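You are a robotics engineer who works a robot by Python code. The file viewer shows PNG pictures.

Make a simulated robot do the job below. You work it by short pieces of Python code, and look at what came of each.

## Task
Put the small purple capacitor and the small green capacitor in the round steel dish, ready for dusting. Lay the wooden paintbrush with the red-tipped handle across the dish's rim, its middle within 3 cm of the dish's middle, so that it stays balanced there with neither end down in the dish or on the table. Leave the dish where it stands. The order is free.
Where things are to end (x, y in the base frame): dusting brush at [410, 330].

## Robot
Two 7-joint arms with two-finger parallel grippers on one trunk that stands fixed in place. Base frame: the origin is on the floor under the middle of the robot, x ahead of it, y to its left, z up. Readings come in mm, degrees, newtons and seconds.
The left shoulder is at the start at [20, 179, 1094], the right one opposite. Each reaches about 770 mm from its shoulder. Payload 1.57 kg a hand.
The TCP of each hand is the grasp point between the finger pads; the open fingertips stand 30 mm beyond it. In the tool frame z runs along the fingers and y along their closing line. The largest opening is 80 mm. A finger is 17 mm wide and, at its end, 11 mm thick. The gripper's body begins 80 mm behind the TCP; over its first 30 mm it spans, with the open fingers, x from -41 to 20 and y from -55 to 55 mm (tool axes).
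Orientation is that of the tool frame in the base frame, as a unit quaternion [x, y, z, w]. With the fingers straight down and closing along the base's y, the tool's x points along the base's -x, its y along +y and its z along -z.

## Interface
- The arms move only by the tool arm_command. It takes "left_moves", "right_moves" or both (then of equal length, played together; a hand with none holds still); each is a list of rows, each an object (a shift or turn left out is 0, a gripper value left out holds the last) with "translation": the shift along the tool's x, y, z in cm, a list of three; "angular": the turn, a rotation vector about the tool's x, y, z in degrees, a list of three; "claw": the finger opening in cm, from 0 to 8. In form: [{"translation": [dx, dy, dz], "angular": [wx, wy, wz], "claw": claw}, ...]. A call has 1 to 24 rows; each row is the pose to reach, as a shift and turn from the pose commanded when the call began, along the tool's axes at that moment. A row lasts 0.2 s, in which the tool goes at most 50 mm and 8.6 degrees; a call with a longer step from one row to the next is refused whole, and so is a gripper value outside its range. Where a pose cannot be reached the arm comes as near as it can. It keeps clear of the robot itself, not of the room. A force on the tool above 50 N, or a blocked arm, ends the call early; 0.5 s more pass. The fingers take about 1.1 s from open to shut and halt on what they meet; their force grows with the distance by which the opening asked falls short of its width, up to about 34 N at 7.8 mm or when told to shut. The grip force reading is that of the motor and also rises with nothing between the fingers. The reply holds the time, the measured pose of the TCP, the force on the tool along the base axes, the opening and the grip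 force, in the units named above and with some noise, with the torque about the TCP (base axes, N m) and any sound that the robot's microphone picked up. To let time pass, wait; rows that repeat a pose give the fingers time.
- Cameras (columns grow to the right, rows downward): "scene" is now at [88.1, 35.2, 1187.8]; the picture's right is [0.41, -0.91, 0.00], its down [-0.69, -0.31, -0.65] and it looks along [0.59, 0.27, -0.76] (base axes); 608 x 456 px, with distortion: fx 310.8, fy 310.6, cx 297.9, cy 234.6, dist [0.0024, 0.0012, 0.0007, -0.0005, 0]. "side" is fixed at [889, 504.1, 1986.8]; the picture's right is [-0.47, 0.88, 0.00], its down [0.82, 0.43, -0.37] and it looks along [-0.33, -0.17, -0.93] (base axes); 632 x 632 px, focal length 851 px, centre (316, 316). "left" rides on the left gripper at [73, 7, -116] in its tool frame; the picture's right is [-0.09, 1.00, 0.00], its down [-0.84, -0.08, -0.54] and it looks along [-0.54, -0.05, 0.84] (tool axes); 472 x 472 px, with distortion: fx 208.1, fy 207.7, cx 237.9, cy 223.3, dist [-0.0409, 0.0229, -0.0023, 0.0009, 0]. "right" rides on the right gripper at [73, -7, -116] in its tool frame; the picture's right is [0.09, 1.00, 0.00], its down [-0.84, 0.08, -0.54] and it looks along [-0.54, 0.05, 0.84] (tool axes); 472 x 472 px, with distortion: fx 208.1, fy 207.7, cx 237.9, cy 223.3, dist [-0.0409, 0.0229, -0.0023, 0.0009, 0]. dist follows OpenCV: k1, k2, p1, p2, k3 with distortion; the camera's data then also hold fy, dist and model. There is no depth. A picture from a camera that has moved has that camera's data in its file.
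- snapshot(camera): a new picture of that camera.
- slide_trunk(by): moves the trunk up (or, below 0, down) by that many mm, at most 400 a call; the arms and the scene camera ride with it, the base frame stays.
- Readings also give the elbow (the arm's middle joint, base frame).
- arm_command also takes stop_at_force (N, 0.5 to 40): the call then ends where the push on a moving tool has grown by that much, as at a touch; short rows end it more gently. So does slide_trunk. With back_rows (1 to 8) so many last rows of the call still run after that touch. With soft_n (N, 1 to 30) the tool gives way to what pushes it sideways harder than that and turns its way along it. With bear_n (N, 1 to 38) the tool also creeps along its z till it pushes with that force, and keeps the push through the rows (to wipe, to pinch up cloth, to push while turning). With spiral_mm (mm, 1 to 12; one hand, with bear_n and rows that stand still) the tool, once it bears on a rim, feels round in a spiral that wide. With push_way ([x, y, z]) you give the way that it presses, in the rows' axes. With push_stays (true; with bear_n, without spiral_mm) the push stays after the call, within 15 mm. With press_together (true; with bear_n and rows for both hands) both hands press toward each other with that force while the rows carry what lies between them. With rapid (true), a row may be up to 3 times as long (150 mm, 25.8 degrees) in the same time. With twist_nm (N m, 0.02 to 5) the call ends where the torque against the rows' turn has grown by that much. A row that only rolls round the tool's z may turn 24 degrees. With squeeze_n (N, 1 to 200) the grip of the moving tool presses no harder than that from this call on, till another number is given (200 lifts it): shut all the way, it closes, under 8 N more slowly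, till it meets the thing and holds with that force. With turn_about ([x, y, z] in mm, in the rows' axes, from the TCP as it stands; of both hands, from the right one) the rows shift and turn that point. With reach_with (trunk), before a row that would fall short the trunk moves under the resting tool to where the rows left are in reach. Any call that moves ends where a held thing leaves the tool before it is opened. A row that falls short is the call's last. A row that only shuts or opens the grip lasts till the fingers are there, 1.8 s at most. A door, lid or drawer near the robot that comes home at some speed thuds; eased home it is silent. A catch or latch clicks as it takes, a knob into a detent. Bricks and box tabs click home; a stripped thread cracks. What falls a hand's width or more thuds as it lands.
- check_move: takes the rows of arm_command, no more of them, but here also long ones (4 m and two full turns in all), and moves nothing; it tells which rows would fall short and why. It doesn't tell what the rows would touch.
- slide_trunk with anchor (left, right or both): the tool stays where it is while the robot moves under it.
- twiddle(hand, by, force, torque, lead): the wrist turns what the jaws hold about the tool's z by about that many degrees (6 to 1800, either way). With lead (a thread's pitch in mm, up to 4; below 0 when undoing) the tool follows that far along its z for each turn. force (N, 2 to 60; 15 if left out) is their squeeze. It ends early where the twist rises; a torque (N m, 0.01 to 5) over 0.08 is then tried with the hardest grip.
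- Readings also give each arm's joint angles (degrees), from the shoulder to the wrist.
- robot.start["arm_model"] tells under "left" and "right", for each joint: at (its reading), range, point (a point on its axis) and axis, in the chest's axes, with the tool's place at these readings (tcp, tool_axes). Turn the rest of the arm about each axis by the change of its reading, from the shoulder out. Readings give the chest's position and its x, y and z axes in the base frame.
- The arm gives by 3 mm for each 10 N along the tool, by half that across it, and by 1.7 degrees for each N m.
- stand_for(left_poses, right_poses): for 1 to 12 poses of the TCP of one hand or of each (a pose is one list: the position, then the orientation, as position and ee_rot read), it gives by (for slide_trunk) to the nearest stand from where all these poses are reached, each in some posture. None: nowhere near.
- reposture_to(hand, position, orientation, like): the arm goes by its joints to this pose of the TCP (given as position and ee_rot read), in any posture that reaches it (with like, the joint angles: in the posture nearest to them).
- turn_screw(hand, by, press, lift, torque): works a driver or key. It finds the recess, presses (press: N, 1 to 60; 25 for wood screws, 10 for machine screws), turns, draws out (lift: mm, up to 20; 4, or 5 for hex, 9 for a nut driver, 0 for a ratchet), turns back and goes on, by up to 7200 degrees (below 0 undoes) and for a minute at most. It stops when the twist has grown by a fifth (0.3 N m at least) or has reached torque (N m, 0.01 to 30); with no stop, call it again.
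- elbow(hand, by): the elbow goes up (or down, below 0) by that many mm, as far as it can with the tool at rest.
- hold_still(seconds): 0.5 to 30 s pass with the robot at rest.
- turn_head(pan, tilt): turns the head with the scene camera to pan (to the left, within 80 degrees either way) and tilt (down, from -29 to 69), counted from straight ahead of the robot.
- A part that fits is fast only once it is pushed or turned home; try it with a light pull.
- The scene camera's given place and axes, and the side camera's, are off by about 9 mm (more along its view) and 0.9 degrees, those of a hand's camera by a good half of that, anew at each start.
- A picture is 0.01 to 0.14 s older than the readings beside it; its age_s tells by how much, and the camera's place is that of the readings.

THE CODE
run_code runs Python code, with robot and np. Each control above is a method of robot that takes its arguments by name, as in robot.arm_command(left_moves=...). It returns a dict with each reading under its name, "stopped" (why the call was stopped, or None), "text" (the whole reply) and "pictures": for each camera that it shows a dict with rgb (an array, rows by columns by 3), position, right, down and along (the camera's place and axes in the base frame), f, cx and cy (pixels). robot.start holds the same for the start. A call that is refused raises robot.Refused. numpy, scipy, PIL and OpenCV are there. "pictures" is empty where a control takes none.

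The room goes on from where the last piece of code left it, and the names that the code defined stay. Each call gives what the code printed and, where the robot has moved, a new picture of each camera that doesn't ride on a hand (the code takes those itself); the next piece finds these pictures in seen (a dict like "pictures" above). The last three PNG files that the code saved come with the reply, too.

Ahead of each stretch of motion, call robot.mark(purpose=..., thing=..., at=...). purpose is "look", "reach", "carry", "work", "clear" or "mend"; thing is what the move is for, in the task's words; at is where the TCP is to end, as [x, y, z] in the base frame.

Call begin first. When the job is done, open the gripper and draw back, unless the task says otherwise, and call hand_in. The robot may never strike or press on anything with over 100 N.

Request:
begin()

```text
The code runs in /workdir/runs/start0.
time_s: 0.0
left_position: [285.7, 398.9, 971.3]
left_ee_rot: [0.0, 1.0, 0.0, 0.001]
left_force: [1.0, -0.6, 0.2]
left_ft_torque: [-0.01, -0.01, -0.03]
left_grip_width: 80.0
left_grasp_force: 0.2
left_joint angles: [-4.9, 85.7, 26.1, 113.1, 94.5, -111.1, 22.7]
left_elbow: [45.6, 472.5, 1083.8]
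right_position: [398.5, 44.9, 1012.9]
right_ee_rot: [0.0, 1.0, 0.0, 0.0]
right_force: [-0.1, 0.6, 1.1]
right_ft_torque: [-0.02, 0.02, 0.0]
right_grip_width: 79.7
right_grasp_force: 0.1
right_joint angles: [94.2, 7.7, -69.8, 82.7, 91.7, -111.1, 76.1]
right_elbow: [312.1, -193.0, 1122.5]
trunk travel left (down, up): [-147.0, 423.0]
chest position: [-0.7, 1.3, 1094.5]
chest axes: [[1.0, 0.0004, 0.0], [-0.0004, 1.0, 0.0], [0.0, 0.0, 1.0]]
head pan, tilt: [24.3, 49.6]
at 0 s; pictures: scene, side
```

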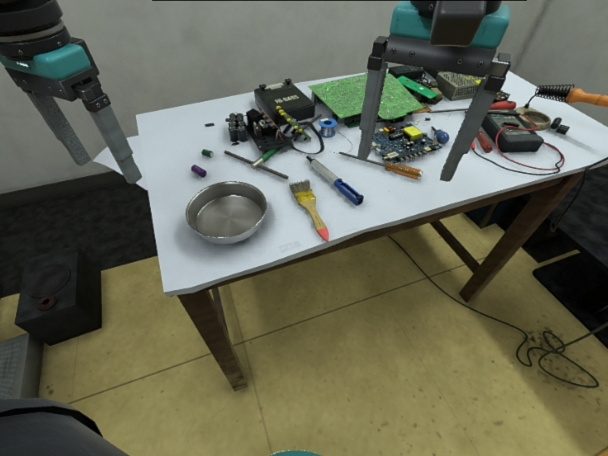

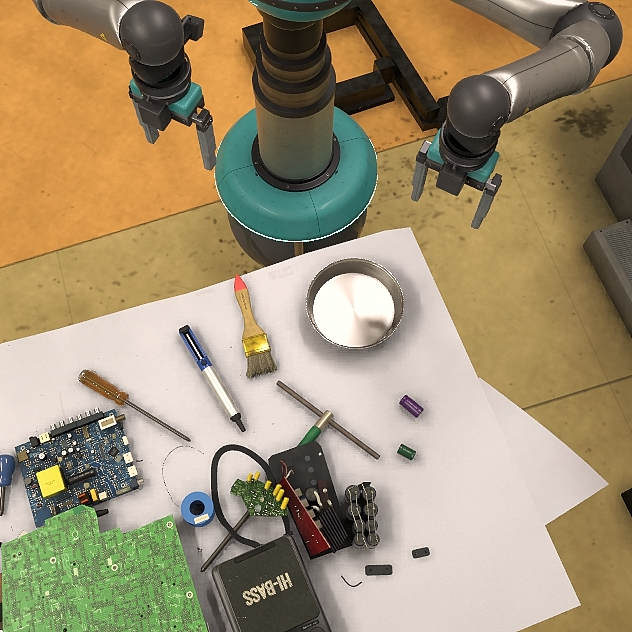

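```python
from PIL import Image
import cv2
print(robot.start.keys())
P=robot.start['pictures']
for k,v in P.items():
    print(k,{a:(b if a!='rgb' else b.shape) for a,b in v.items()})
def crop(pic,box,s,name):
    im=Image.fromarray(pic['rgb']).crop(box); im=im.resize((im.width*s,im.height*s),Image.BICUBIC); im.save(name)
crop(P['side'],(220,230,460,480),4,'a.png')
crop(P['scene'],(160,120,360,270),5,'b.png')
r=robot.snapshot(camera='left'); L0=r['pictures']['left']
print({a:(b if a!='rgb' else b.shape) for a,b in L0.items()})
crop(L0,(0,0,472,472),2,'c.png')
print(robot.start['arm_model'])
```

```text
dict_keys(['stopped', 'text', 'time_s', 'left_position', 'left_ee_rot', 'left_force', 'left_ft_torque', 'left_grip_width', 'left_grasp_force', 'left_joint angles', 'left_elbow', 'right_position', 'right_ee_rot', 'right_force', 'right_ft_torque', 'right_grip_width', 'right_grasp_force', 'right_joint angles', 'right_elbow', 'trunk travel left (down, up)', 'chest position', 'chest axes', 'head pan, tilt', 'pictures', 'arm_model'])
scene {'position': array([  88.1,   35.2, 1187.8]), 'right': array([ 0.4115, -0.9114,  0.    ]), 'down': array([-0.6937, -0.3132, -0.6486]), 'along': array([ 0.5911,  0.2669, -0.7611]), 'f': 310.8, 'cx': 297.9, 'cy': 234.6, 'fy': 310.6, 'dist': array([ 0.0024,  0.0012,  0.0007, -0.0005,  0.    ]), 'model': 'radial', 'age_s': 0.036, 'rgb': (456, 608, 3)}
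right {'position': array([ 325. ,   37.9, 1127.9]), 'right': array([-9.280e-02,  9.957e-01,  1.000e-04]), 'down': array([0.8376, 0.0781, 0.5407]), 'along': array([ 0.5384,  0.0503, -0.8413]), 'f': 208.1, 'cx': 237.9, 'cy': 223.3, 'fy': 207.7, 'dist': array([-0.0409,  0.0229, -0.0023,  0.0009,  0.    ]), 'model': 'radial', 'age_s': 0.017, 'rgb': (472, 472, 3)}
left {'position': array([ 211.9,  407.1, 1086.5]), 'right': array([ 9.120e-02,  9.958e-01, -6.000e-04]), 'down': array([ 0.8367, -0.0763,  0.5423]), 'along': array([ 0.54  , -0.05  , -0.8402]), 'f': 208.1, 'cx': 237.9, 'cy': 223.3, 'fy': 207.7, 'dist': array([-0.0409,  0.0229, -0.0023,  0.0009,  0.    ]), 'model': 'radial', 'age_s': 0.037, 'rgb': (472, 472, 3)}
side {'position': array([ 889. ,  504.1, 1986.8]), 'right': array([-0.4673,  0.8841,  0.    ]), 'down': array([ 0.8206,  0.4338, -0.372 ]), 'along': array([-0.3288, -0.1738, -0.9283]), 'f': 850.6, 'cx': 316.0, 'cy': 316.0, 'age_s': 0.045, 'rgb': (632, 632, 3)}
{'position': array([ 211.9,  407.1, 1086.5]), 'right': array([ 9.120e-02,  9.958e-01, -6.000e-04]), 'down': array([ 0.8367, -0.0763,  0.5423]), 'along': array([ 0.54  , -0.05  , -0.8402]), 'f': 208.1, 'cx': 237.9, 'cy': 223.3, 'fy': 207.7, 'dist': array([-0.0409,  0.0229, -0.0023,  0.0009,  0.    ]), 'model': 'radial', 'age_s': 0.037, 'rgb': (472, 472, 3)}
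{'left': {'at': [-4.92, 85.73, 26.14, 113.09, 94.51, -111.14, 22.75], 'range': [[-66.0, 170.0], [-23.0, 147.0], [-147.0, 147.0], [2.0, 144.0], [-164.0, 164.0], [-115.0, 115.0], [-172.0, 172.0]], 'point': [[20.0, 113.2, 0.0], [20.0, 179.2, 0.0], [19.4, 266.3, -6.5], [44.5, 470.5, -11.4], [128.7, 465.8, 21.7], [285.9, 399.9, 87.7], [285.9, 399.8, 32.7]], 'axis': [[0.0, -1.0, 0.0], [0.9963, 0.0, -0.0858], [0.0064, -0.9972, 0.0741], [0.362, -0.0668, -0.9298], [-0.86, 0.3609, -0.3608], [-0.3871, -0.9221, 0.0002], [0.0, 0.0002, 1.0]], 'slides': [False, False, False, False, False, False, False], 'tcp': [285.9, 399.8, -122.3], 'tool_axes': [[-1.0, 0.0004, 0.0], [0.0004, 1.0, -0.0002], [0.0, -0.0002, -1.0]]}, 'right': {'at': [94.17, 7.67, -69.81, 82.75, 91.65, -111.07, 76.08], 'range': [[-66.0, 170.0], [-23.0, 147.0], [-147.0, 147.0], [2.0, 144.0], [-164.0, 164.0], [-115.0, 115.0], [-172.0, 172.0]], 'point': [[20.0, -113.2, 0.0], [20.0, -179.2, 0.0], [106.3, -190.9, 6.3], [310.7, -191.8, 31.0], [357.3, -120.9, 62.7], [398.2, 44.7, 128.4], [398.2, 44.7, 73.4]], 'axis': [[0.0, -1.0, 0.0], [0.0728, 0.0, -0.9973], [0.9884, -0.1335, 0.0721], [-0.1143, -0.342, 0.9327], [0.2238, 0.9059, 0.3596], [0.9708, -0.2399, 0.0], [0.0, 0.0, -1.0]], 'slides': [False, False, False, False, False, False, False], 'tcp': [398.2, 44.7, -81.6], 'tool_axes': [[-1.0, -0.0006, 0.0], [-0.0006, 1.0, 0.0], [0.0, 0.0, -1.0]]}}
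at 0 s; pictures: a.png, b.png, c.png
```

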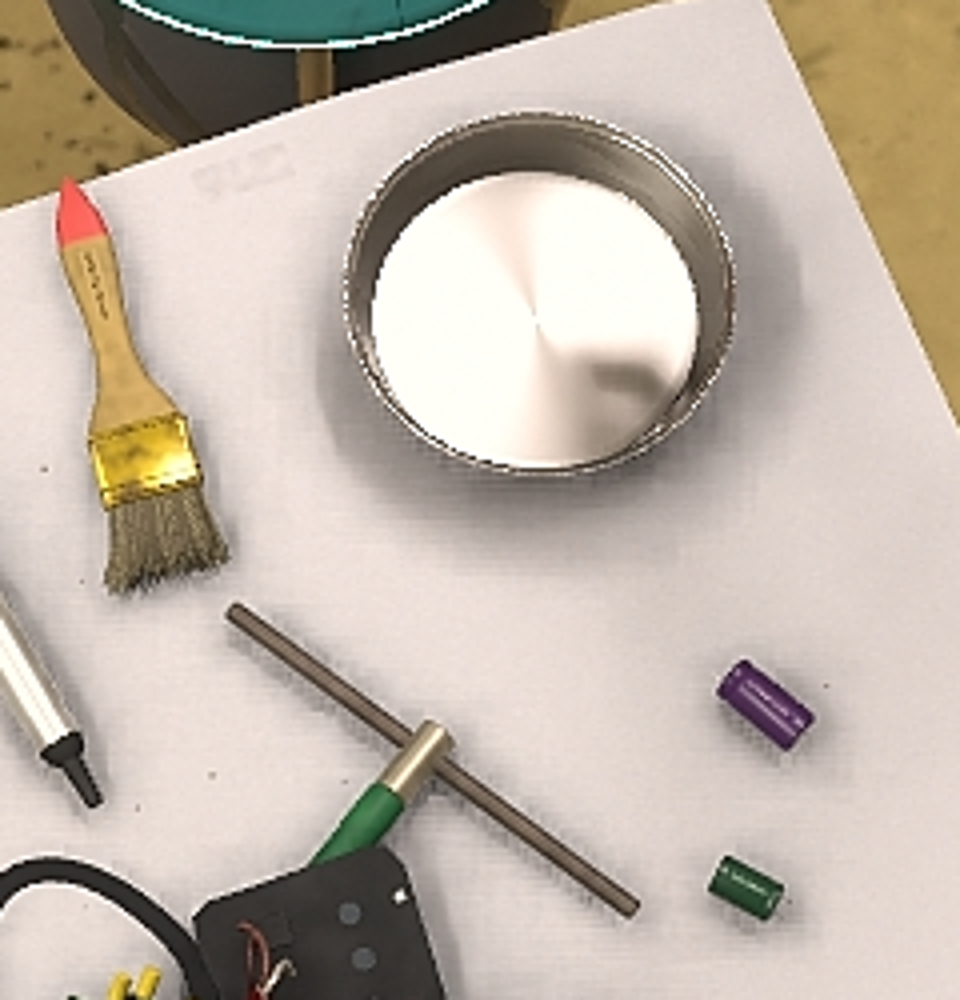

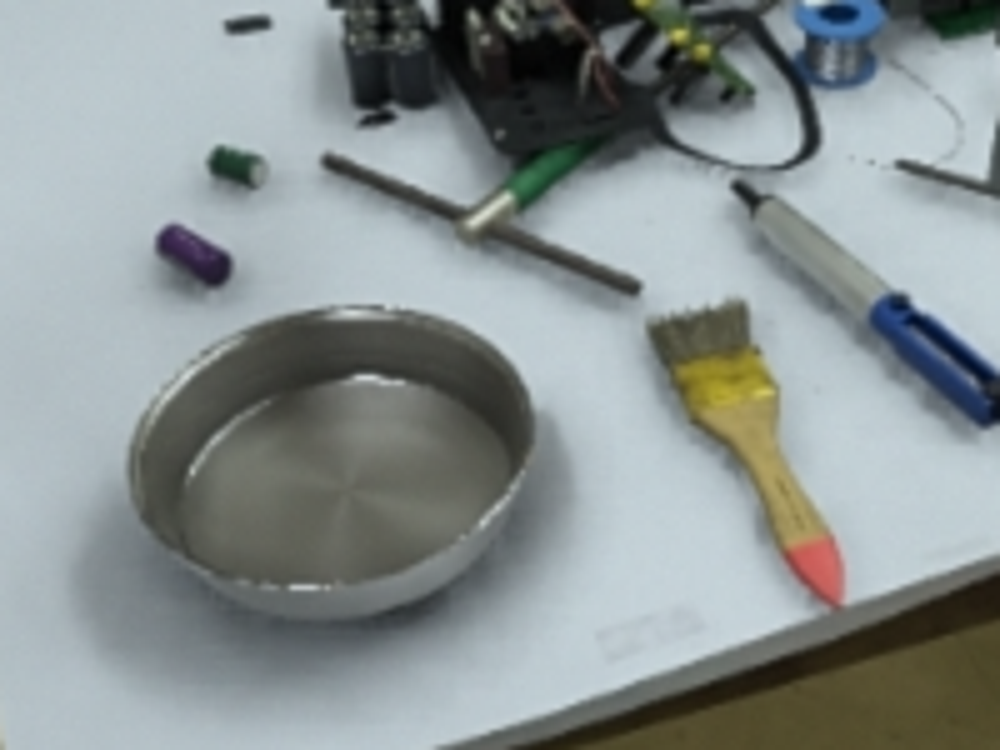

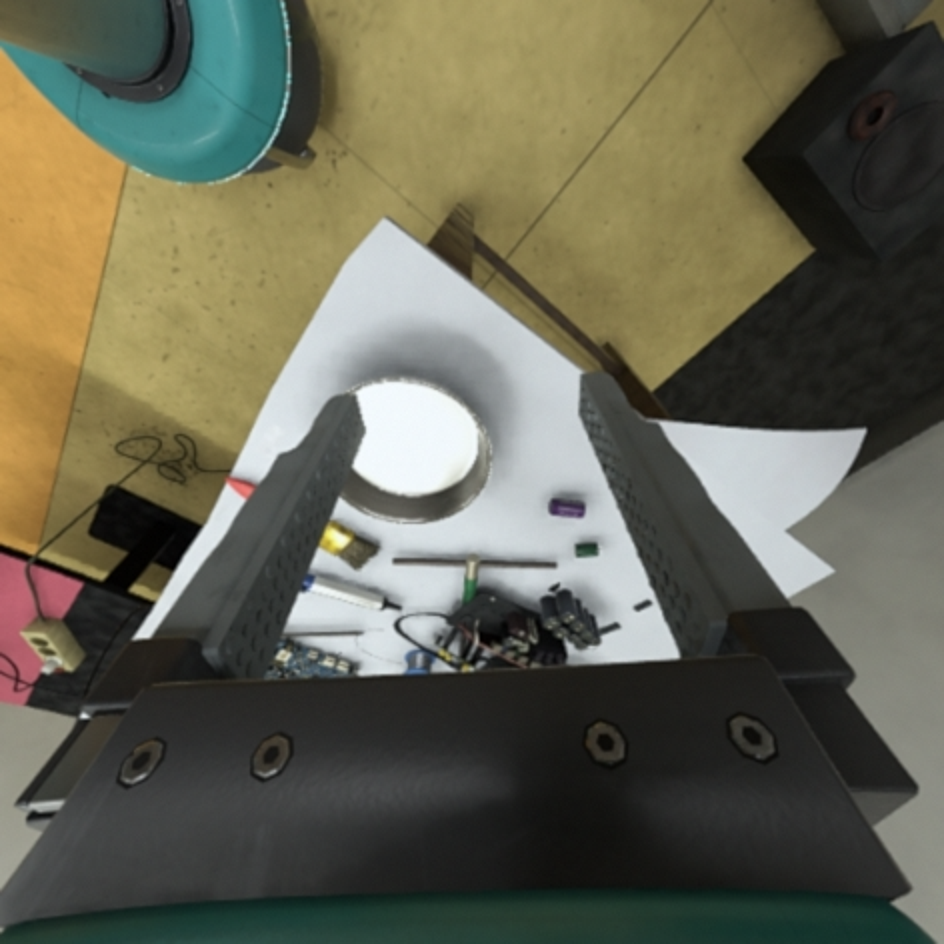

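```python
from scipy.spatial.transform import Rotation as Rot, Slerp
from scipy.optimize import least_squares
def ray(p,u,v):
    K=np.array([[p['f'],0,p['cx']],[0,p.get('fy',p['f']),p['cy']],[0,0,1.]])
    d=np.array(p.get('dist',np.zeros(5)),float)
    x,y=cv2.undistortPoints(np.array([[[u,v]]],float),K,d)[0,0]
    r=x*np.array(p['right'])+y*np.array(p['down'])+np.array(p['along'])
    return np.array(p['position'],float),r/np.linalg.norm(r)
def proj(p,X):
    X=np.atleast_2d(X).astype(float)-p['position']
    c=np.stack([X@p['right'],X@p['down'],X@p['along']],1)
    K=np.array([[p['f'],0,p['cx']],[0,p.get('fy',p['f']),p['cy']],[0,0,1.]])
    d=np.array(p.get('dist',np.zeros(5)),float)
    return cv2.projectPoints(c,np.zeros(3),np.zeros(3),K,d)[0][:,0]
def onz(p,u,v,z):
    o,r=ray(p,u,v); return o+r*(z-o[2])/r[2]
def tri(obs):
    A=np.zeros((3,3));b=np.zeros(3);rs=[]
    for p,u,v in obs:
        o,r=ray(p,u,v);M=np.eye(3)-np.outer(r,r);A+=M;b+=M@o;rs.append((o,M))
    X=np.linalg.solve(A,b)
    return X,[round(float(np.linalg.norm(M@(X-o))),1) for o,M in rs]
np.set_printoptions(precision=1,suppress=True)
S=P['side'];C=P['scene'];R0=P['right']
sd=lambda x,y:(S,220+(x+.5)/4-.5,230+(y+.5)/4-.5)
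sc=lambda x,y:(C,160+(x+.5)/5-.5,120+(y+.5)/5-.5)
lf=lambda x,y:(L0,(x+.5)/2-.5,(y+.5)/2-.5)
pts={'purple':[sd(765,704),sc(194,254),lf(567,508)],
'green':[sd(746,887),sc(238,166),lf(587,549)],
'dishfloor':[sd(536,320),sc(348,492)],
'redtip':[sd(68,178),sc(840,604),lf(226,481)],
'rodA':[sd(232,610),sc(638,288),lf(393,561)],
'rodB':[sd(636,910),sc(325,159),lf(556,565)],
}
for k,o in pts.items():
    print(k,tri(o), tri(o[:2]))
crop(R0,(0,0,472,472),2,'a.png')
crop(L0,(100,160,340,340),4,'b.png')
```

```text
purple (array([511.7, 471.2, 750.4]), [4.9, 2.2, 5.0]) (array([510.7, 468.4, 749.5]), [2.6, 2.6])
green (array([577.7, 495.3, 748.9]), [5.1, 2.4, 6.0]) (array([576.7, 491.9, 747.6]), [2.2, 2.2])
dishfloor (array([412.3, 323. , 752. ]), [3.7, 3.7]) (array([412.3, 323. , 752. ]), [3.7, 3.7])
redtip (array([443.7, 129.6, 750. ]), [4.0, 6.6, 3.2]) (array([443.3, 130.2, 746.2]), [5.0, 5.0])
rodA (array([572.9, 275.5, 752. ]), [3.8, 4.8, 2.6]) (array([571.9, 275.1, 749.8]), [4.0, 4.0])
rodB (array([603.7, 462.3, 746.2]), [4.3, 2.9, 4.7]) (array([602.6, 460. , 744.4]), [2.5, 2.5])
at 0 s; pictures: a.png, b.png
```

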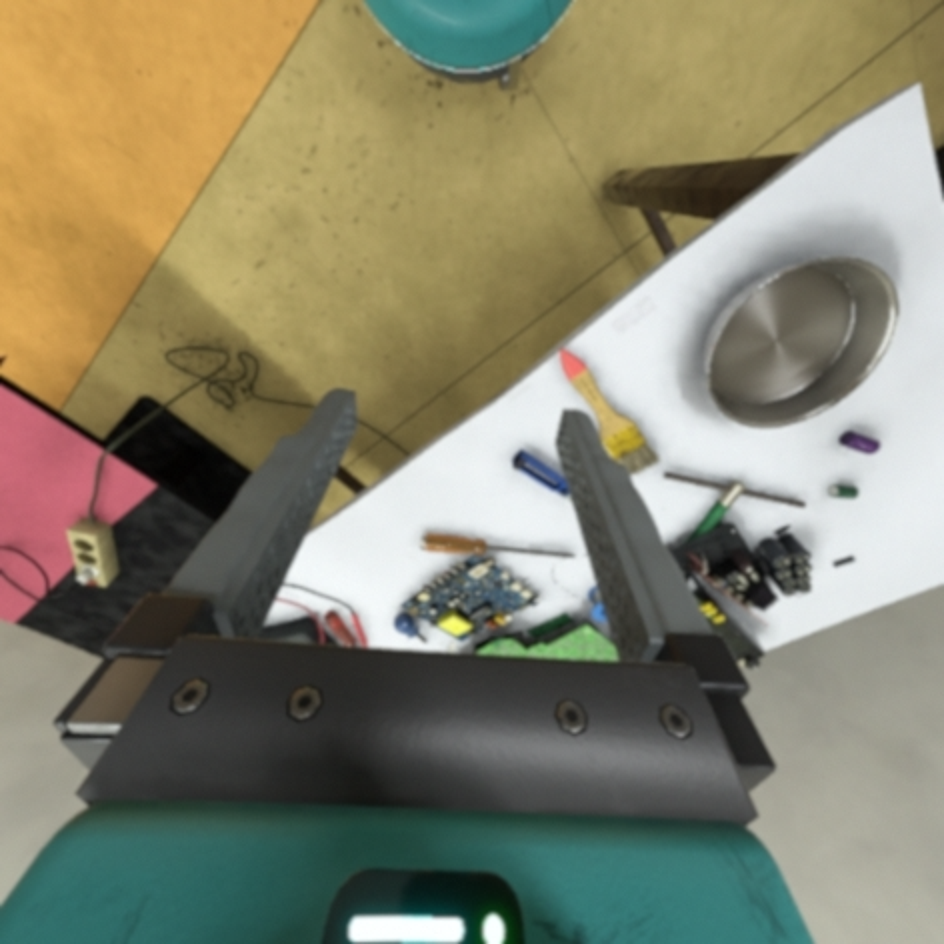

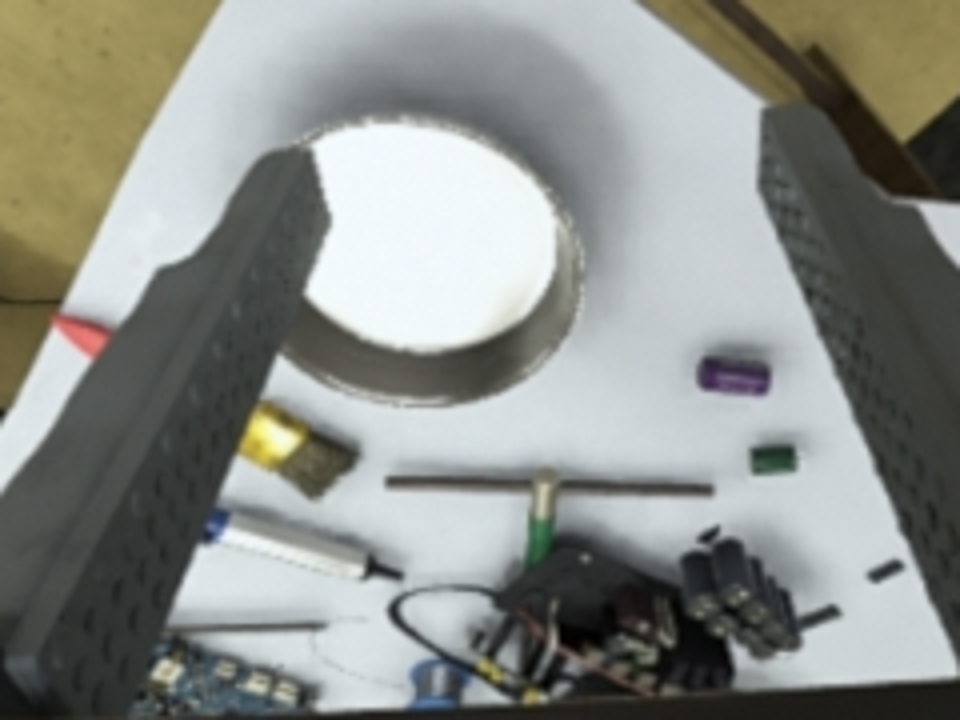

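```python
def mosaic(items,name,s=8,w=60,cols=2):
    ims=[]
    for p,u,v in items:
        im=Image.fromarray(p['rgb']).crop((u-w//2,v-w//2,u+w//2,v+w//2)).resize((w*s,w*s),Image.BICUBIC)
        a=np.array(im)
        for k in range(u-w//2,u+w//2):
            if k%10==0:
                x=int((k-(u-w//2)+.5)*s); cv2.line(a,(x,0),(x,12),(255,0,0),1); cv2.putText(a,str(k),(x-14,26),0,.45,(255,0,0),1)
                for m in range(v-w//2,v+w//2):
                    if m%10==0:
                        y=int((m-(v-w//2)+.5)*s); cv2.circle(a,(x,y),1,(255,0,0),-1)
        for k in range(v-w//2,v+w//2):
            if k%10==0:
                y=int((k-(v-w//2)+.5)*s); cv2.line(a,(0,y),(12,y),(255,0,0),1); cv2.putText(a,str(k),(14,y+5),0,.45,(255,0,0),1)
        ims.append(a)
    while len(ims)%cols: ims.append(np.zeros_like(ims[0]))
    Image.fromarray(np.vstack([np.hstack(ims[i:i+cols]) for i in range(0,len(ims),cols)])).save(name)
st=robot.start
tips={}
for h in ['left','right']:
    Rm=Rot.from_quat(st[h+'_ee_rot']).as_matrix()
    for sg in (-1,1):
        X=np.array(st[h+'_position'])+Rm@np.array([0,sg*45.5,30]); tips[h,sg]=X
        print(h,sg,X,proj(S,X),proj(C,X))
mosaic([(S,*np.round(proj(S,X)[0]).astype(int)) for X in tips.values()],'a.png')
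mosaic([(C,*np.round(proj(C,X)[0]).astype(int)) for X in tips.values()],'b.png')
for p,h in ((L0,'left'),(R0,'right')):
    Rm=Rot.from_quat(st[h+'_ee_rot']).as_matrix()
    for sg in (-1,1):
        print(h,sg,proj(p,[np.array(st[h+'_position'])+Rm@np.array([x,sg*y,30]) for x,y in [(8.5,40),(-8.5,40),(8.5,51)]]))
mosaic([(L0,170,210),(L0,300,200),(R0,170,210),(R0,290,220)],'c.png')
```

```text
left -1 [285.8 353.4 941.3] [[421.8 194. ]] [[131.1 173.3]]
left 1 [285.8 444.4 941.3] [[481.3 220.8]] [[ 78.3 155.4]]
right -1 [398.5  -0.6 982.9] [[159.7 137.4]] [[448.9 167.6]]
right 1 [398.5  90.4 982.9] [[216.3 163.8]] [[365.8 147.2]]
left -1 [[183.4 196.8]
 [188.3 215.7]
 [169.6 198. ]]
left 1 [[288.2 188. ]
 [287.4 207.9]
 [303.  186.8]]
right -1 [[186.  187.9]
 [186.8 207.8]
 [171.2 186.7]]
right 1 [[291.  196.9]
 [286.2 215.8]
 [305.  198.1]]
at 0 s; pictures: a.png, b.png, c.png
```

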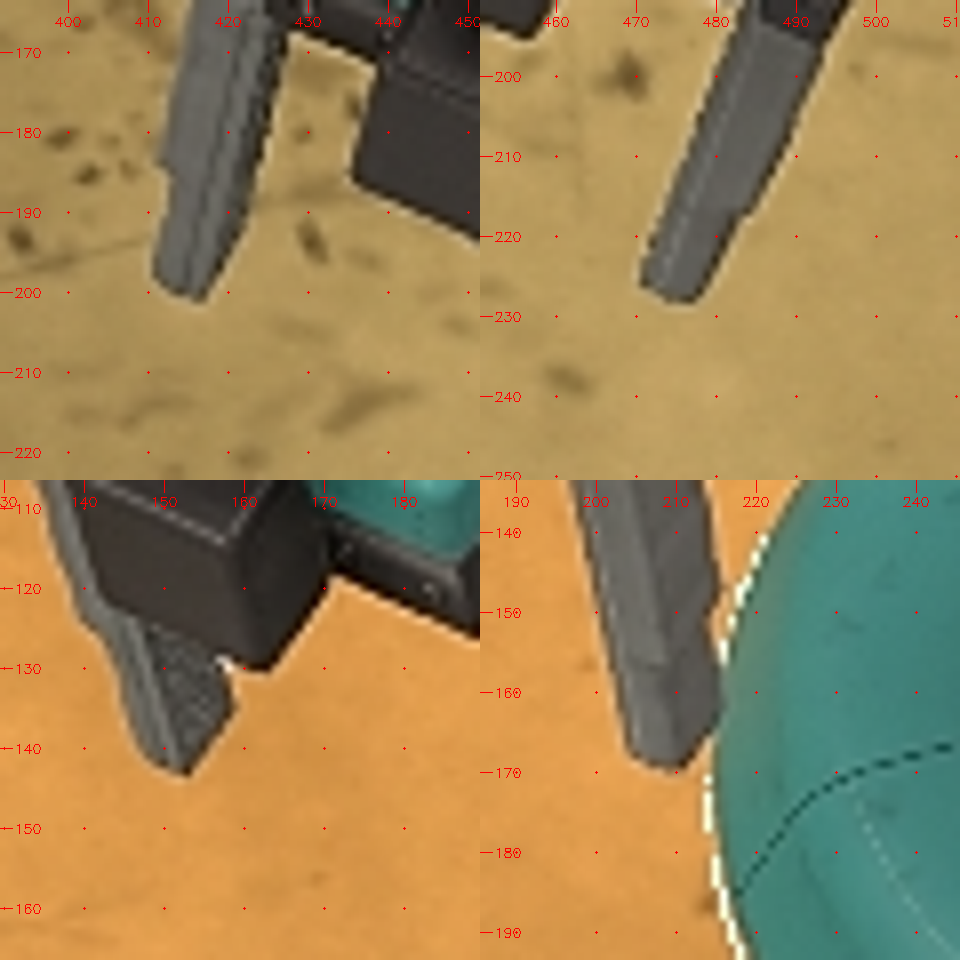

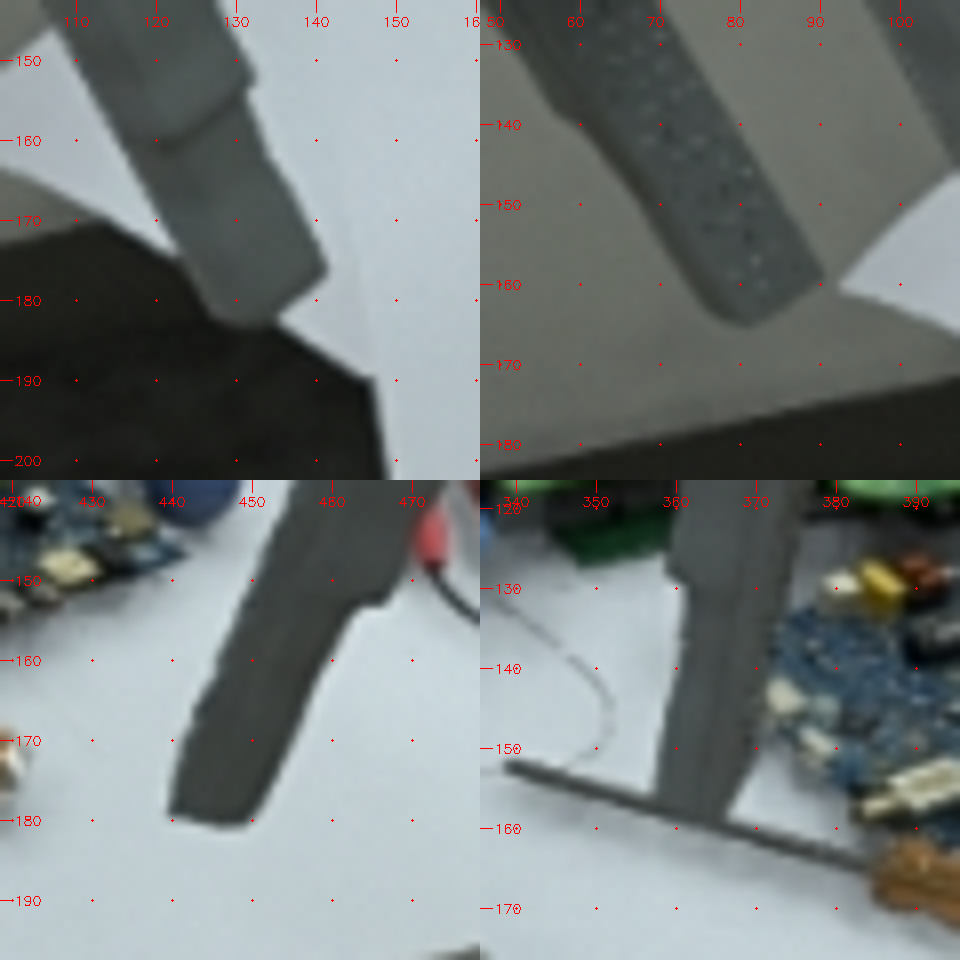

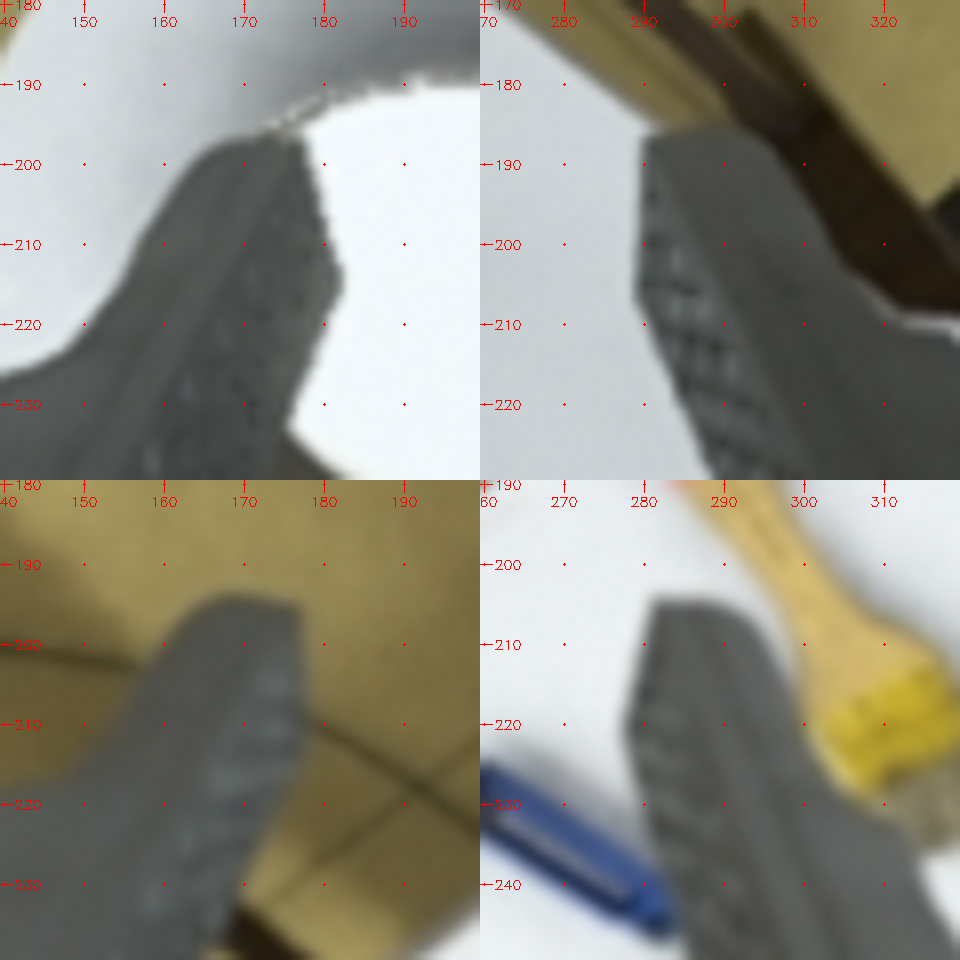

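```python
rt=lambda x,y:(R0,(x+.5)/2-.5,(y+.5)/2-.5)
l4=lambda x,y:(L0,100+(x+.5)/4-.5,160+(y+.5)/4-.5)
S['name']='side';C['name']='scene';L0['name']='left';R0['name']='right'
pts={'purple':[sd(765,704),sc(194,254),l4(734,376),rt(859,442)],
'green':[sd(746,887),sc(238,166),l4(773,459),rt(844,491)],
'dishfloor':[sd(536,320),sc(348,492),rt(778,342)],
'redtip':[sd(68,178),sc(840,604),l4(52,318),rt(561,349)],
'rodA':[sd(232,610),sc(638,288),l4(387,482),rt(666,474)],
'rodB':[sd(636,910),sc(325,159),l4(713,490),rt(804,503)],
'blk':[(S,420.5,552),sc(248,24),lf(642,605),rt(844,561)],
'corner':[sd(765,-8),(C,166,296),lf(386,217),rt(919,83)],
'pumptip':[sd(95,803),sc(736,185),l4(403,575)],
'sdtip':[(S,190.5,440),(C,338.5,152),rt(573,554),lf(363,632)],
}
def tp(h,x,y,z,s=st):
    return np.array(s[h+'_position'])+Rot.from_quat(s[h+'_ee_rot']).as_matrix()@np.array([x,y,z])
known=[(L0,tp('left',8.5,-40,30),177.5,196.5,1),(L0,tp('left',-8.5,-40,30),182.5,215.5,1),(L0,tp('left',8.5,40,30),289.7,186.3,1),(L0,tp('left',-8.5,40,30),288.7,206.5,1),
(R0,tp('right',8.5,-40,30),177.3,195,1),(R0,tp('right',-8.5,-40,30),178,214.5,1),(R0,tp('right',8.5,40,30),281.2,204.3,1),(R0,tp('right',-8.5,40,30),277.3,222,1),
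(S,tp('left',-8.5,-40,30),416.8,201.3,1),(S,tp('left',-8.5,40,30),470.5,226,1),(S,tp('right',-8.5,-40,30),152.8,143.5,1),(S,tp('right',8.5,-40,30),159,134.8,1),(S,tp('right',-8.5,40,30),204,167.5,1),
(C,tp('left',-8.5,40,30),90.7,159.3,1),(C,tp('left',8.5,40,30),82,165.3,1.5),(C,tp('right',8.5,-40,30),439.3,179.5,1.5),(C,tp('right',8.5,40,30),366,159,2)]
def corr(p,x):
    q=dict(p);A=np.stack([p['right'],p['down'],p['along']],1)
    q['position']=p['position']+A@x[:3]
    A2=A@Rot.from_rotvec(np.radians(x[3:6])).as_matrix()
    q['right'],q['down'],q['along']=A2.T
    return q
names=['side','scene','left','right']
sig={'side':[5,5,9,.6,.6,.6],'scene':[5,5,9,.6,.6,.6],'left':[3,3,5,.35,.35,.35],'right':[3,3,5,.35,.35,.35]}
def BA(extra=None):
    keys=list(pts)
    x0=np.concatenate([np.zeros(24)]+[tri(pts[k])[0] for k in keys])
    def f(x):
        cx={n:x[6*i:6*i+6] for i,n in enumerate(names)};r=[]
        for n in names:r+=list(cx[n]/sig[n])
        for p,X,u,v,s in known:r+=list((proj(corr(p,cx[p['name']]),X)[0]-[u,v])/s)
        for j,k in enumerate(keys):
            for p,u,v in pts[k]:r+=list((proj(corr(p,cx[p['name']]),x[24+3*j:27+3*j])[0]-[u,v])/.7)
        if extra: r+=extra({k:x[24+3*j:27+3*j] for j,k in enumerate(keys)})
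        return np.array(r)
    s=least_squares(f,x0,loss='soft_l1')
    cx={n:s.x[6*i:6*i+6] for i,n in enumerate(names)}
    X={k:s.x[24+3*j:27+3*j] for j,k in enumerate(keys)}
    cov=np.sqrt(np.diag(np.linalg.inv(s.jac.T@s.jac)))
    for n in names:print(n,np.round(cx[n],2).tolist())
    for j,k in enumerate(keys):print(k,X[k],cov[24+3*j:27+3*j])
    print(s.fun[24:])
    return cx,X
CX,XX=BA()
cc=lambda p:corr(p,CX[p['name']])
```

```text
side [1.71, -2.35, 6.26, -0.02, 0.32, -0.06]
scene [2.06, -10.02, -7.97, -0.52, -0.33, 0.06]
left [1.98, -0.83, 9.52, -0.2, -0.18, 0.21]
right [6.65, -5.05, -1.43, 0.12, 0.18, -0.54]
purple [507.9 472.8 755.8] [1.4 1.3 2.2]
green [573.1 496.3 754.6] [1.6 1.4 2.4]
dishfloor [411.  328.2 759.3] [1.3 1.2 2.2]
redtip [441.4 135.3 752.5] [1.2 1.  2. ]
rodA [568.7 279.9 756.5] [1.4 1.1 2.1]
rodB [598.7 464.2 751.1] [1.6 1.4 2.4]
blk [691.5 575.7 747. ] [1.9 1.8 2.9]
corner [232.5 342.4 743.6] [1.2 1.1 2.3]
pumptip [657.  270.8 754.6] [1.6 1.4 2.6]
sdtip [705.9 208.8 753.7] [1.7 1.4 2.6]
[ 0.4 -0.7  0.9  0.4 -0.4 -0.4 -0.3  0.6 -0.  -0.3  0.4 -0.4  0.3  0.2
 -0.3  0.9  0.7 -0.  -0.5 -0.8  0.3  0.2  0.6 -0.3 -0.8 -0.2  0.4  0.1
 -0.8  0.8  0.1 -0.7  0.5  0.4  0.1  0.1  0.2  0.5 -0.3  0.1  0.4  0.3
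  0.1  0.  -0.4  0.2 -0.2  0.2 -0.2  0.1  0.4  0.1  0.5 -0.7 -0.2 -0.6
 -0.   0.1  0.4 -0.  -0.  -0.   0.4 -0.2  0.2 -0.   0.1  0.  -0.   0.
 -0.1  0.1 -0.  -0.1 -0.3  0.3  0.  -0.1 -0.2  0.6 -0.3 -0.  -0.7 -0.1
  0.3 -0.1 -0.2 -0.  -0.7  0.3 -0.9 -3.8  0.1 -0.3 -0.6 -0.7  0.3  0.1
  0.2  0.3 -0.2  0.4 -0.1  0.1  0.2  0.4  0.8  0.1 -0.2  0.1]
at 0 s; pictures: none, as the robot has not moved
```

```python
rim=[sd(540,113),sd(737,290),sd(345,295),sd(545,474),sd(660,152),sd(400,165),sd(690,410),sd(400,415),
 sc(131,468),sc(533,425),sc(360,307),sc(290,588),sc(200,357),sc(480,525),sc(480,337),
 l4(582,268),l4(410,404),l4(400,117),l4(530,360),l4(520,170),
 rt(898,305),rt(706,365),rt(770,425),rt(835,258)]
def fr(x):
    r=[]
    for p,u,v in rim:
        X=onz(cc(p),u,v,x[2]); r.append(np.linalg.norm(X[:2]-x[:2])-x[3])
    return np.array(r)
s=least_squares(fr,[410,330,790,75]);print('rim',s.x,s.fun)
fl=[sd(535,172),sd(372,320),sd(697,318),sd(420,210),sd(650,212),sc(360,377),sc(188,480),sc(510,460),l4(420,351),l4(556,245),l4(520,315),rt(855,315),rt(790,400)]
rim_=rim;rim=fl
s2=least_squares(fr,[410,330,750,65]);print('floor',s2.x,s2.fun);rim=rim_
def ortho(p,x0,x1,y0,y1,z,s=4,grid=10):
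    xs=np.arange(x1,x0,-1/s);ys=np.arange(y1,y0,-1/s)
    Y,X=np.meshgrid(ys,xs)
    uv=proj(p,np.stack([X.ravel(),Y.ravel(),np.full(X.size,z)],1)).reshape(*X.shape,2).astype(np.float32)
    a=cv2.remap(p['rgb'],uv[...,0],uv[...,1],cv2.INTER_CUBIC)
    for x in range(int(np.ceil(x0/grid)*grid),int(x1),grid):
        if x%(2*grid)==0: cv2.putText(a,str(x),(0,int((x1-x)*s)+4),0,.4,(255,0,0),1)
        for y in range(int(np.ceil(y0/grid)*grid),int(y1),grid):
            cv2.circle(a,(int((y1-y)*s),int((x1-x)*s)),1,(255,0,0),-1)
    for y in range(int(np.ceil(y0/grid)*grid),int(y1),grid):
        if y%(2*grid)==0: cv2.putText(a,str(y),(int((y1-y)*s)-12,12),0,.4,(255,0,0),1)
    return a
def grid4(ims,name):
    Image.fromarray(np.vstack([np.hstack(ims[:2]),np.hstack(ims[2:])])).save(name)
grid4([ortho(cc(p),420,590,115,285,756,3) for p in (S,C,L0,R0)],'a.png')
grid4([ortho(cc(p),485,610,430,540,755,4) for p in (S,C,L0,R0)],'b.png')
```

```text
rim [410.2 327.4 788.6  73.6] [ 0.   1.5  0.5  1.6  0.6  0.2  0.9  0.7  1.3 -0.5  1.2 -1.   1.8 -1.6
  0.8  0.7 -1.4  0.5 -5.4 -2.4 -0.3  2.9 -1.4 -1.2]
floor [411.  327.6 761.8  62.8] [-1.2  0.8 -0.3  0.8  0.8 -1.   0.7 -0.3 -1.6  0.1 -2.8 -0.8  4.8]
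at 0 s; pictures: a.png, b.png
```

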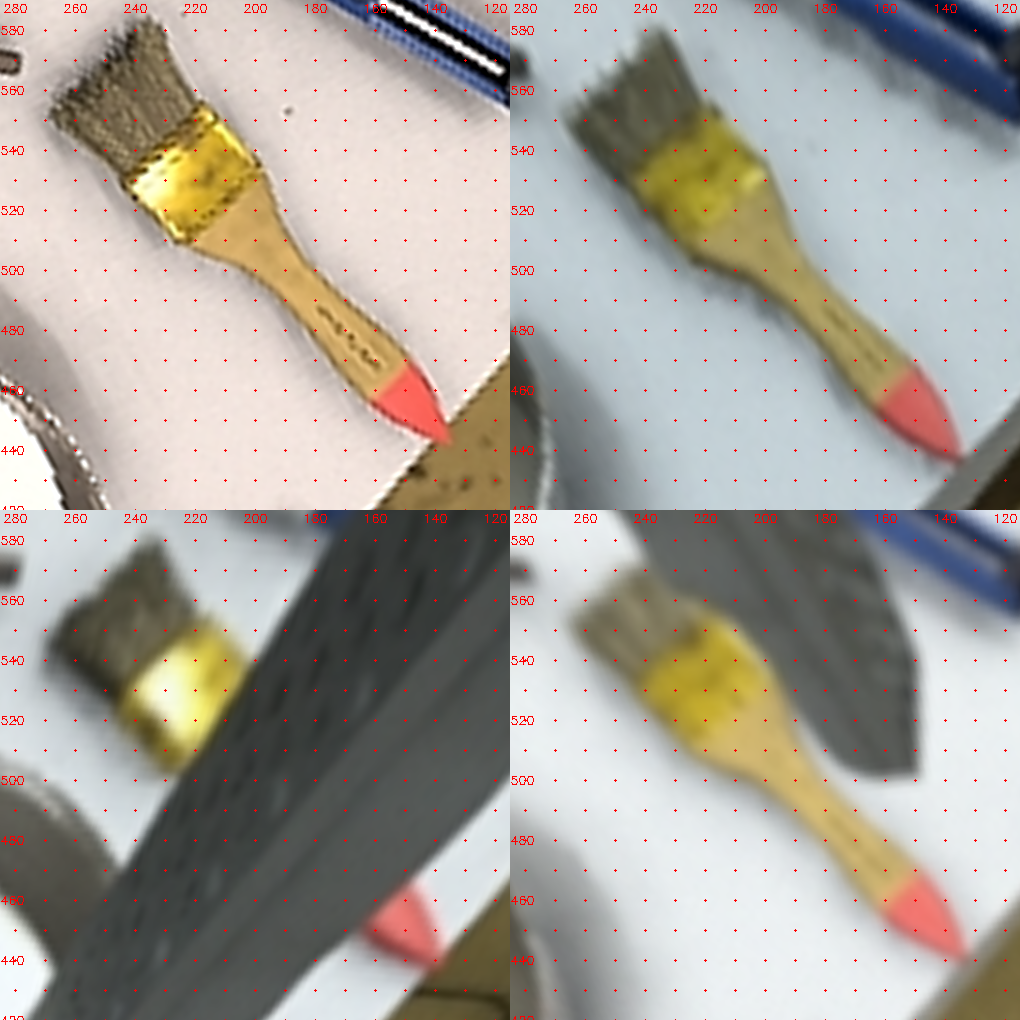

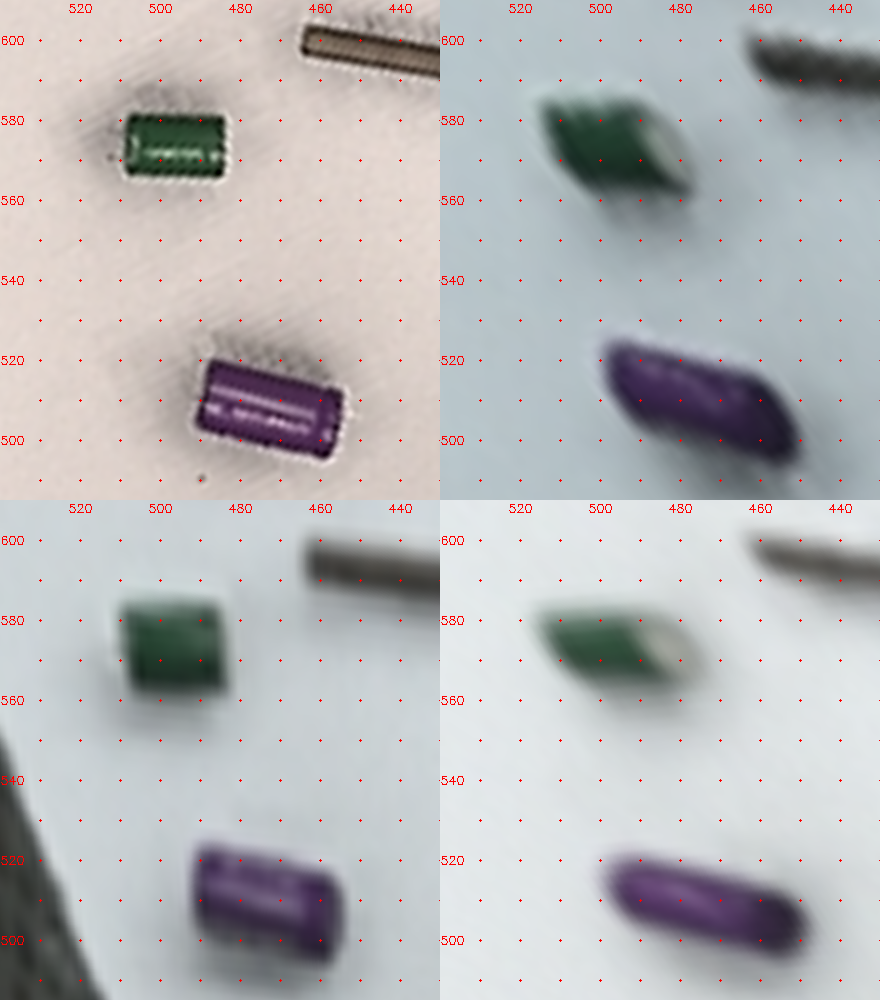

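```python
RD=Rot.from_quat([0,1,0,0])
def ori(yaw,lean=0): return Rot.from_euler('z',yaw,degrees=True)*Rot.from_euler('y',-lean,degrees=True)*RD
last=dict(st)
def cur(): return np.array(last['left_position'],float),Rot.from_quat(last['left_ee_rot'])
def row(p,R,claw=None,frm=None):
    p0,R0_=frm or cur()
    d={'translation':(R0_.inv().apply(np.array(p)-p0)/10).tolist(),'angular':np.degrees((R0_.inv()*R).as_rotvec()).tolist()}
    if claw is not None:d['claw']=float(claw)
    return d
def tcp_for(tip,R): return np.array(tip,float)-R.apply([0,0,30])
print(ori(0,30).apply([0,0,1])*10)
for nm,tip,yaw,leans in [('purple',[509,472.5,752],-14,(5,10,15,20)),('green',[574,496.3,754],0,(25,30,35)),('brush',[532,221,749],42,(0,)),('dish',[410,328,765],0,(0,))]:
    for l in leans:
        R=ori(yaw,l);p=tcp_for(tip,R)
        r=robot.check_move(left_moves=[row(p-R.apply([0,0,60]),R),row(p,R)])
        print(nm,l,r['text'])
```

```text
[ 5.   0.  -8.7]
purple 5 left hand would fall short: row 1, 2 (row 1: joint 1, 5 at its end (1 is at the shoulder); short by 21.0 mm and 1.0 degrees; the last pose is in reach with the trunk moved by -50.0 mm; with reach_with the robot looks for a place from which the rows are in reach)
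purple 10 left hand would fall short: row 1, 2 (row 1: joint 1 at its end (1 is at the shoulder); short by 7.0 mm and 0.0 degrees; another posture of the arm reaches the last pose; with reach_with the robot looks for a place from which the rows are in reach)
purple 15 left hand would fall short: row 2 (row 2: joint 1, 5 at its end (1 is at the shoulder); short by 45.0 mm and 0.0 degrees; another posture of the arm reaches the last pose; with reach_with the robot looks for a place from which the rows are in reach)
purple 20 every row is in reach
green 25 left hand would fall short: row 1, 2 (row 1: joint 1 at its end (1 is at the shoulder); short by 17.0 mm and 1.0 degrees; the last pose is in reach with the trunk moved by -50.0 mm; with reach_with the robot looks for a place from which the rows are in reach)
green 30 every row is in reach
green 35 every row is in reach
brush 0 left hand would fall short: row 1, 2 (row 1: joint 1, 2 at its end (1 is at the shoulder); short by 46.0 mm and 5.0 degrees; another posture of the arm reaches the last pose; with reach_with the robot looks for a place from which the rows are in reach)
dish 0 every row is in reach
at 0 s; pictures: scene, side
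```

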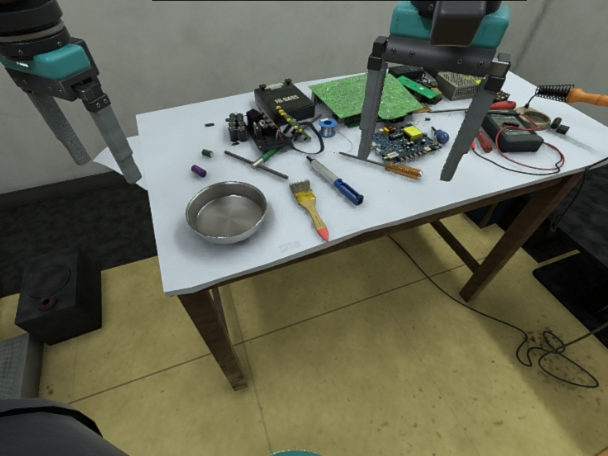

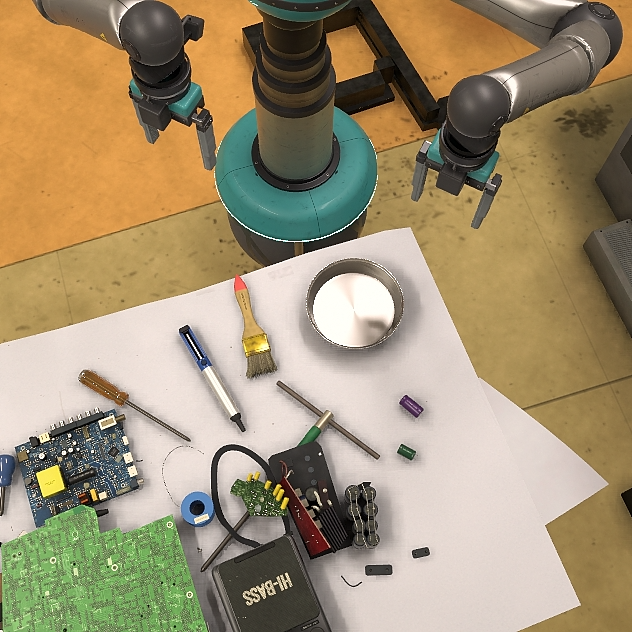

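```python
def seq(lp=22,lg=32,ld1=22,ld2=32,lb=0):
    o=[]
    R=ori(-14,lp);p=tcp_for([509,472.5,752],R);o+=[(p-R.apply([0,0,60]),R),(p,R),(p+[-15,-5,75],R)]
    R=ori(-14,ld1);p=tcp_for([400,340,766],R);o+=[(p+[0,0,60],R),(p,R),(p+[0,0,60],R)]
    R=ori(0,lg);p=tcp_for([574,496.3,754],R);o+=[(p-R.apply([0,0,60]),R),(p,R),(p+[-25,-5,75],R)]
    R=ori(0,ld2);p=tcp_for([430,320,766],R);o+=[(p+[0,0,60],R),(p,R),(p+[0,0,60],R)]
    R=ori(42,lb);p=tcp_for([532,221,749],R);o+=[(p+[0,0,60],R),(p,R),(p+[0,0,70],R)]
    p=tcp_for([439,355,791],R);o+=[(p+[0,0,30],R),(p,R),(p+[0,0,100],R)]
    return o
for a in [dict(),dict(ld1=10,ld2=10),dict(ld1=10,ld2=10,lb=10),dict(ld1=10,ld2=10,lb=20)]:
    print(a,robot.check_move(left_moves=[row(*x) for x in seq(**a)])['text'])
```

```text
{} every row is in reach
{'ld1': 10, 'ld2': 10} every row is in reach
{'ld1': 10, 'ld2': 10, 'lb': 10} every row is in reach
{'ld1': 10, 'ld2': 10, 'lb': 20} every row is in reach
at 0 s; pictures: scene, side
```

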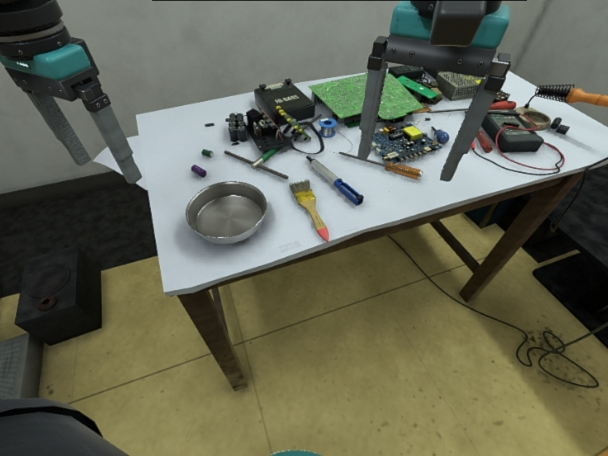

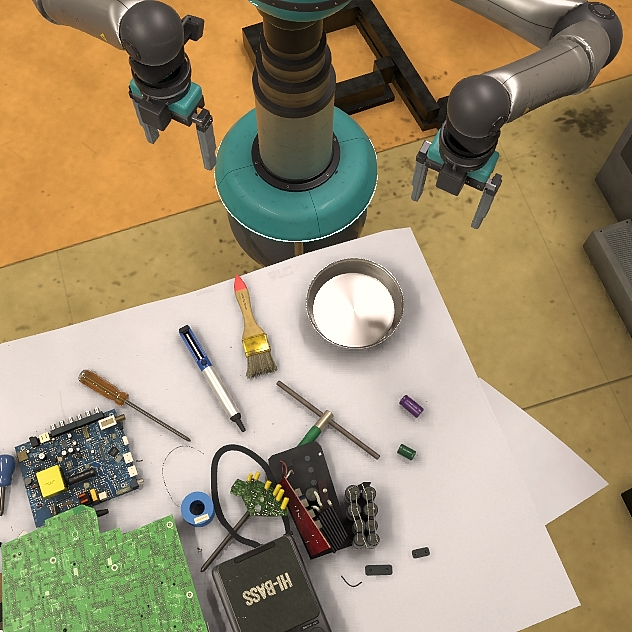

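```python
from scipy.ndimage import gaussian_filter1d
def plan(wps,step=36,astep=6.5,blend=12,minrows=3):
    """wps: list of (p,R,claw or None); eased, corner-rounded rows"""
    p0,R0_=cur(); c0=CL[0]
    K=[np.r_[p0,0,0,0,c0]]
    for p,R,c in wps:
        K.append(np.r_[p,np.degrees((R0_.inv()*R).as_rotvec()),K[-1][6] if c is None else c])
    K=np.array(K)
    d=np.maximum(np.maximum(np.linalg.norm(np.diff(K[:,:3],axis=0),axis=1),np.linalg.norm(np.diff(K[:,3:6],axis=0),axis=1)*step/astep),.01)
    s=np.r_[0,np.cumsum(d)];N=600;ss=np.linspace(0,s[-1],N)
    D=np.stack([np.interp(ss,s,K[:,i]) for i in range(7)],1)
    if len(wps)>1 and blend:
        E=np.vstack([2*D[0]-D[:0:-1],D,2*D[-1]-D[-2::-1]])
        D=gaussian_filter1d(E,blend/s[-1]*N,axis=0)[N-1:2*N-1]
    n=max(minrows,int(np.ceil(s[-1]/step+1.8)))
    w=np.minimum(1,np.minimum(np.arange(1,n+1)/2.5,np.arange(n,0,-1)/3.));u=np.cumsum(w)/w.sum()*s[-1]
    Q=np.stack([np.interp(u,ss,D[:,i]) for i in range(7)],1)
    useclaw=any(c is not None for _,_,c in wps)
    return [row(q[:3],R0_*Rot.from_rotvec(np.radians(q[3:6])),float(np.clip(q[6],0,8)) if useclaw else None) for q in Q],Q
CL=[8.0]
def show(r):
    p,R=cur()
    print('stopped',r['stopped'],'tcp',p,'tip',p+R.apply([0,0,30]),'F',r['left_force'],'w',r['left_grip_width'],'gf',r['left_grasp_force'],'j',r['left_joint angles'],'chest',r.get('chest position'),[ (k,r[k]) for k in r if 'sound' in k or 'heard' in k])
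def run(rows,**k):
    global last
    r=robot.arm_command(left_moves=rows,**k); last=r
    for x in rows:
        if 'claw' in x: CL[0]=x['claw']
    show(r); return r
def go(wps,step=36,blend=12,minrows=3,**k):
    rows,Q=plan(wps,step=step,blend=blend,minrows=minrows)
    t=robot.check_move(left_moves=rows)['text']
    if 'every row' not in t: print('NOT MOVED',t); return None
    return run(rows,**k)
def snap(n):
    p=robot.snapshot(camera=n)['pictures'][n];p['name']=n;return p
Rp=ori(-14,22);pp=tcp_for([509,472.5,752],Rp)
robot.mark(purpose='reach',thing='small purple capacitor',at=pp.tolist())
r=go([(pp-Rp.apply([0,0,50]),Rp,5.4)])
print(r['text'])
L1=snap('left');st1=dict(last)
crop(L1,(0,0,472,472),2,'a.png')
Image.fromarray(ortho(cc(L1),470,610,420,540,755,6)).save('b.png')
```

```text
stopped None tcp [481.5 482.  826.7] tip [492.3 479.4 798.8] F [-0.4, -0.3, -0.1] w 54.9 gf 0.2 j [-66.9, 118.8, 31.2, 62.9, 133.2, -43.9, -33.7] chest [-0.7, 1.3, 1094.7] []
time_s: 2.3
left_position: [481.5, 482.0, 826.7]
left_ee_rot: [0.121, 0.975, -0.022, 0.188]
left_force: [-0.4, -0.3, -0.1]
left_ft_torque: [0.01, 0.0, 0.03]
left_grip_width: 54.9
left_grasp_force: 0.2
left_joint angles: [-66.9, 118.8, 31.2, 62.9, 133.2, -43.9, -33.7]
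left_elbow: [170.3, 429.0, 1134.6]
right_position: [398.5, 45.0, 1013.0]
right_ee_rot: [0.0, 1.0, 0.0, 0.0]
right_force: [0.4, 0.8, 0.1]
right_ft_torque: [-0.04, -0.03, 0.01]
right_grip_width: 79.7
right_grasp_force: 0.0
right_joint angles: [94.2, 7.6, -69.8, 82.8, 91.6, -111.0, 76.1]
right_elbow: [312.1, -193.0, 1122.5]
left joints allow a turn about the tool's z of: [140.0, -220.0]
trunk travel left (down, up): [-147.0, 423.0]
chest position: [-0.7, 1.3, 1094.7]
chest axes: [[1.0, 0.0, 0.0], [0.0, 1.0, 0.0], [0.0, 0.0, 1.0]]
head pan, tilt: [24.3, 49.6]
at 2 s; pictures: scene, side, a.png, b.png
```

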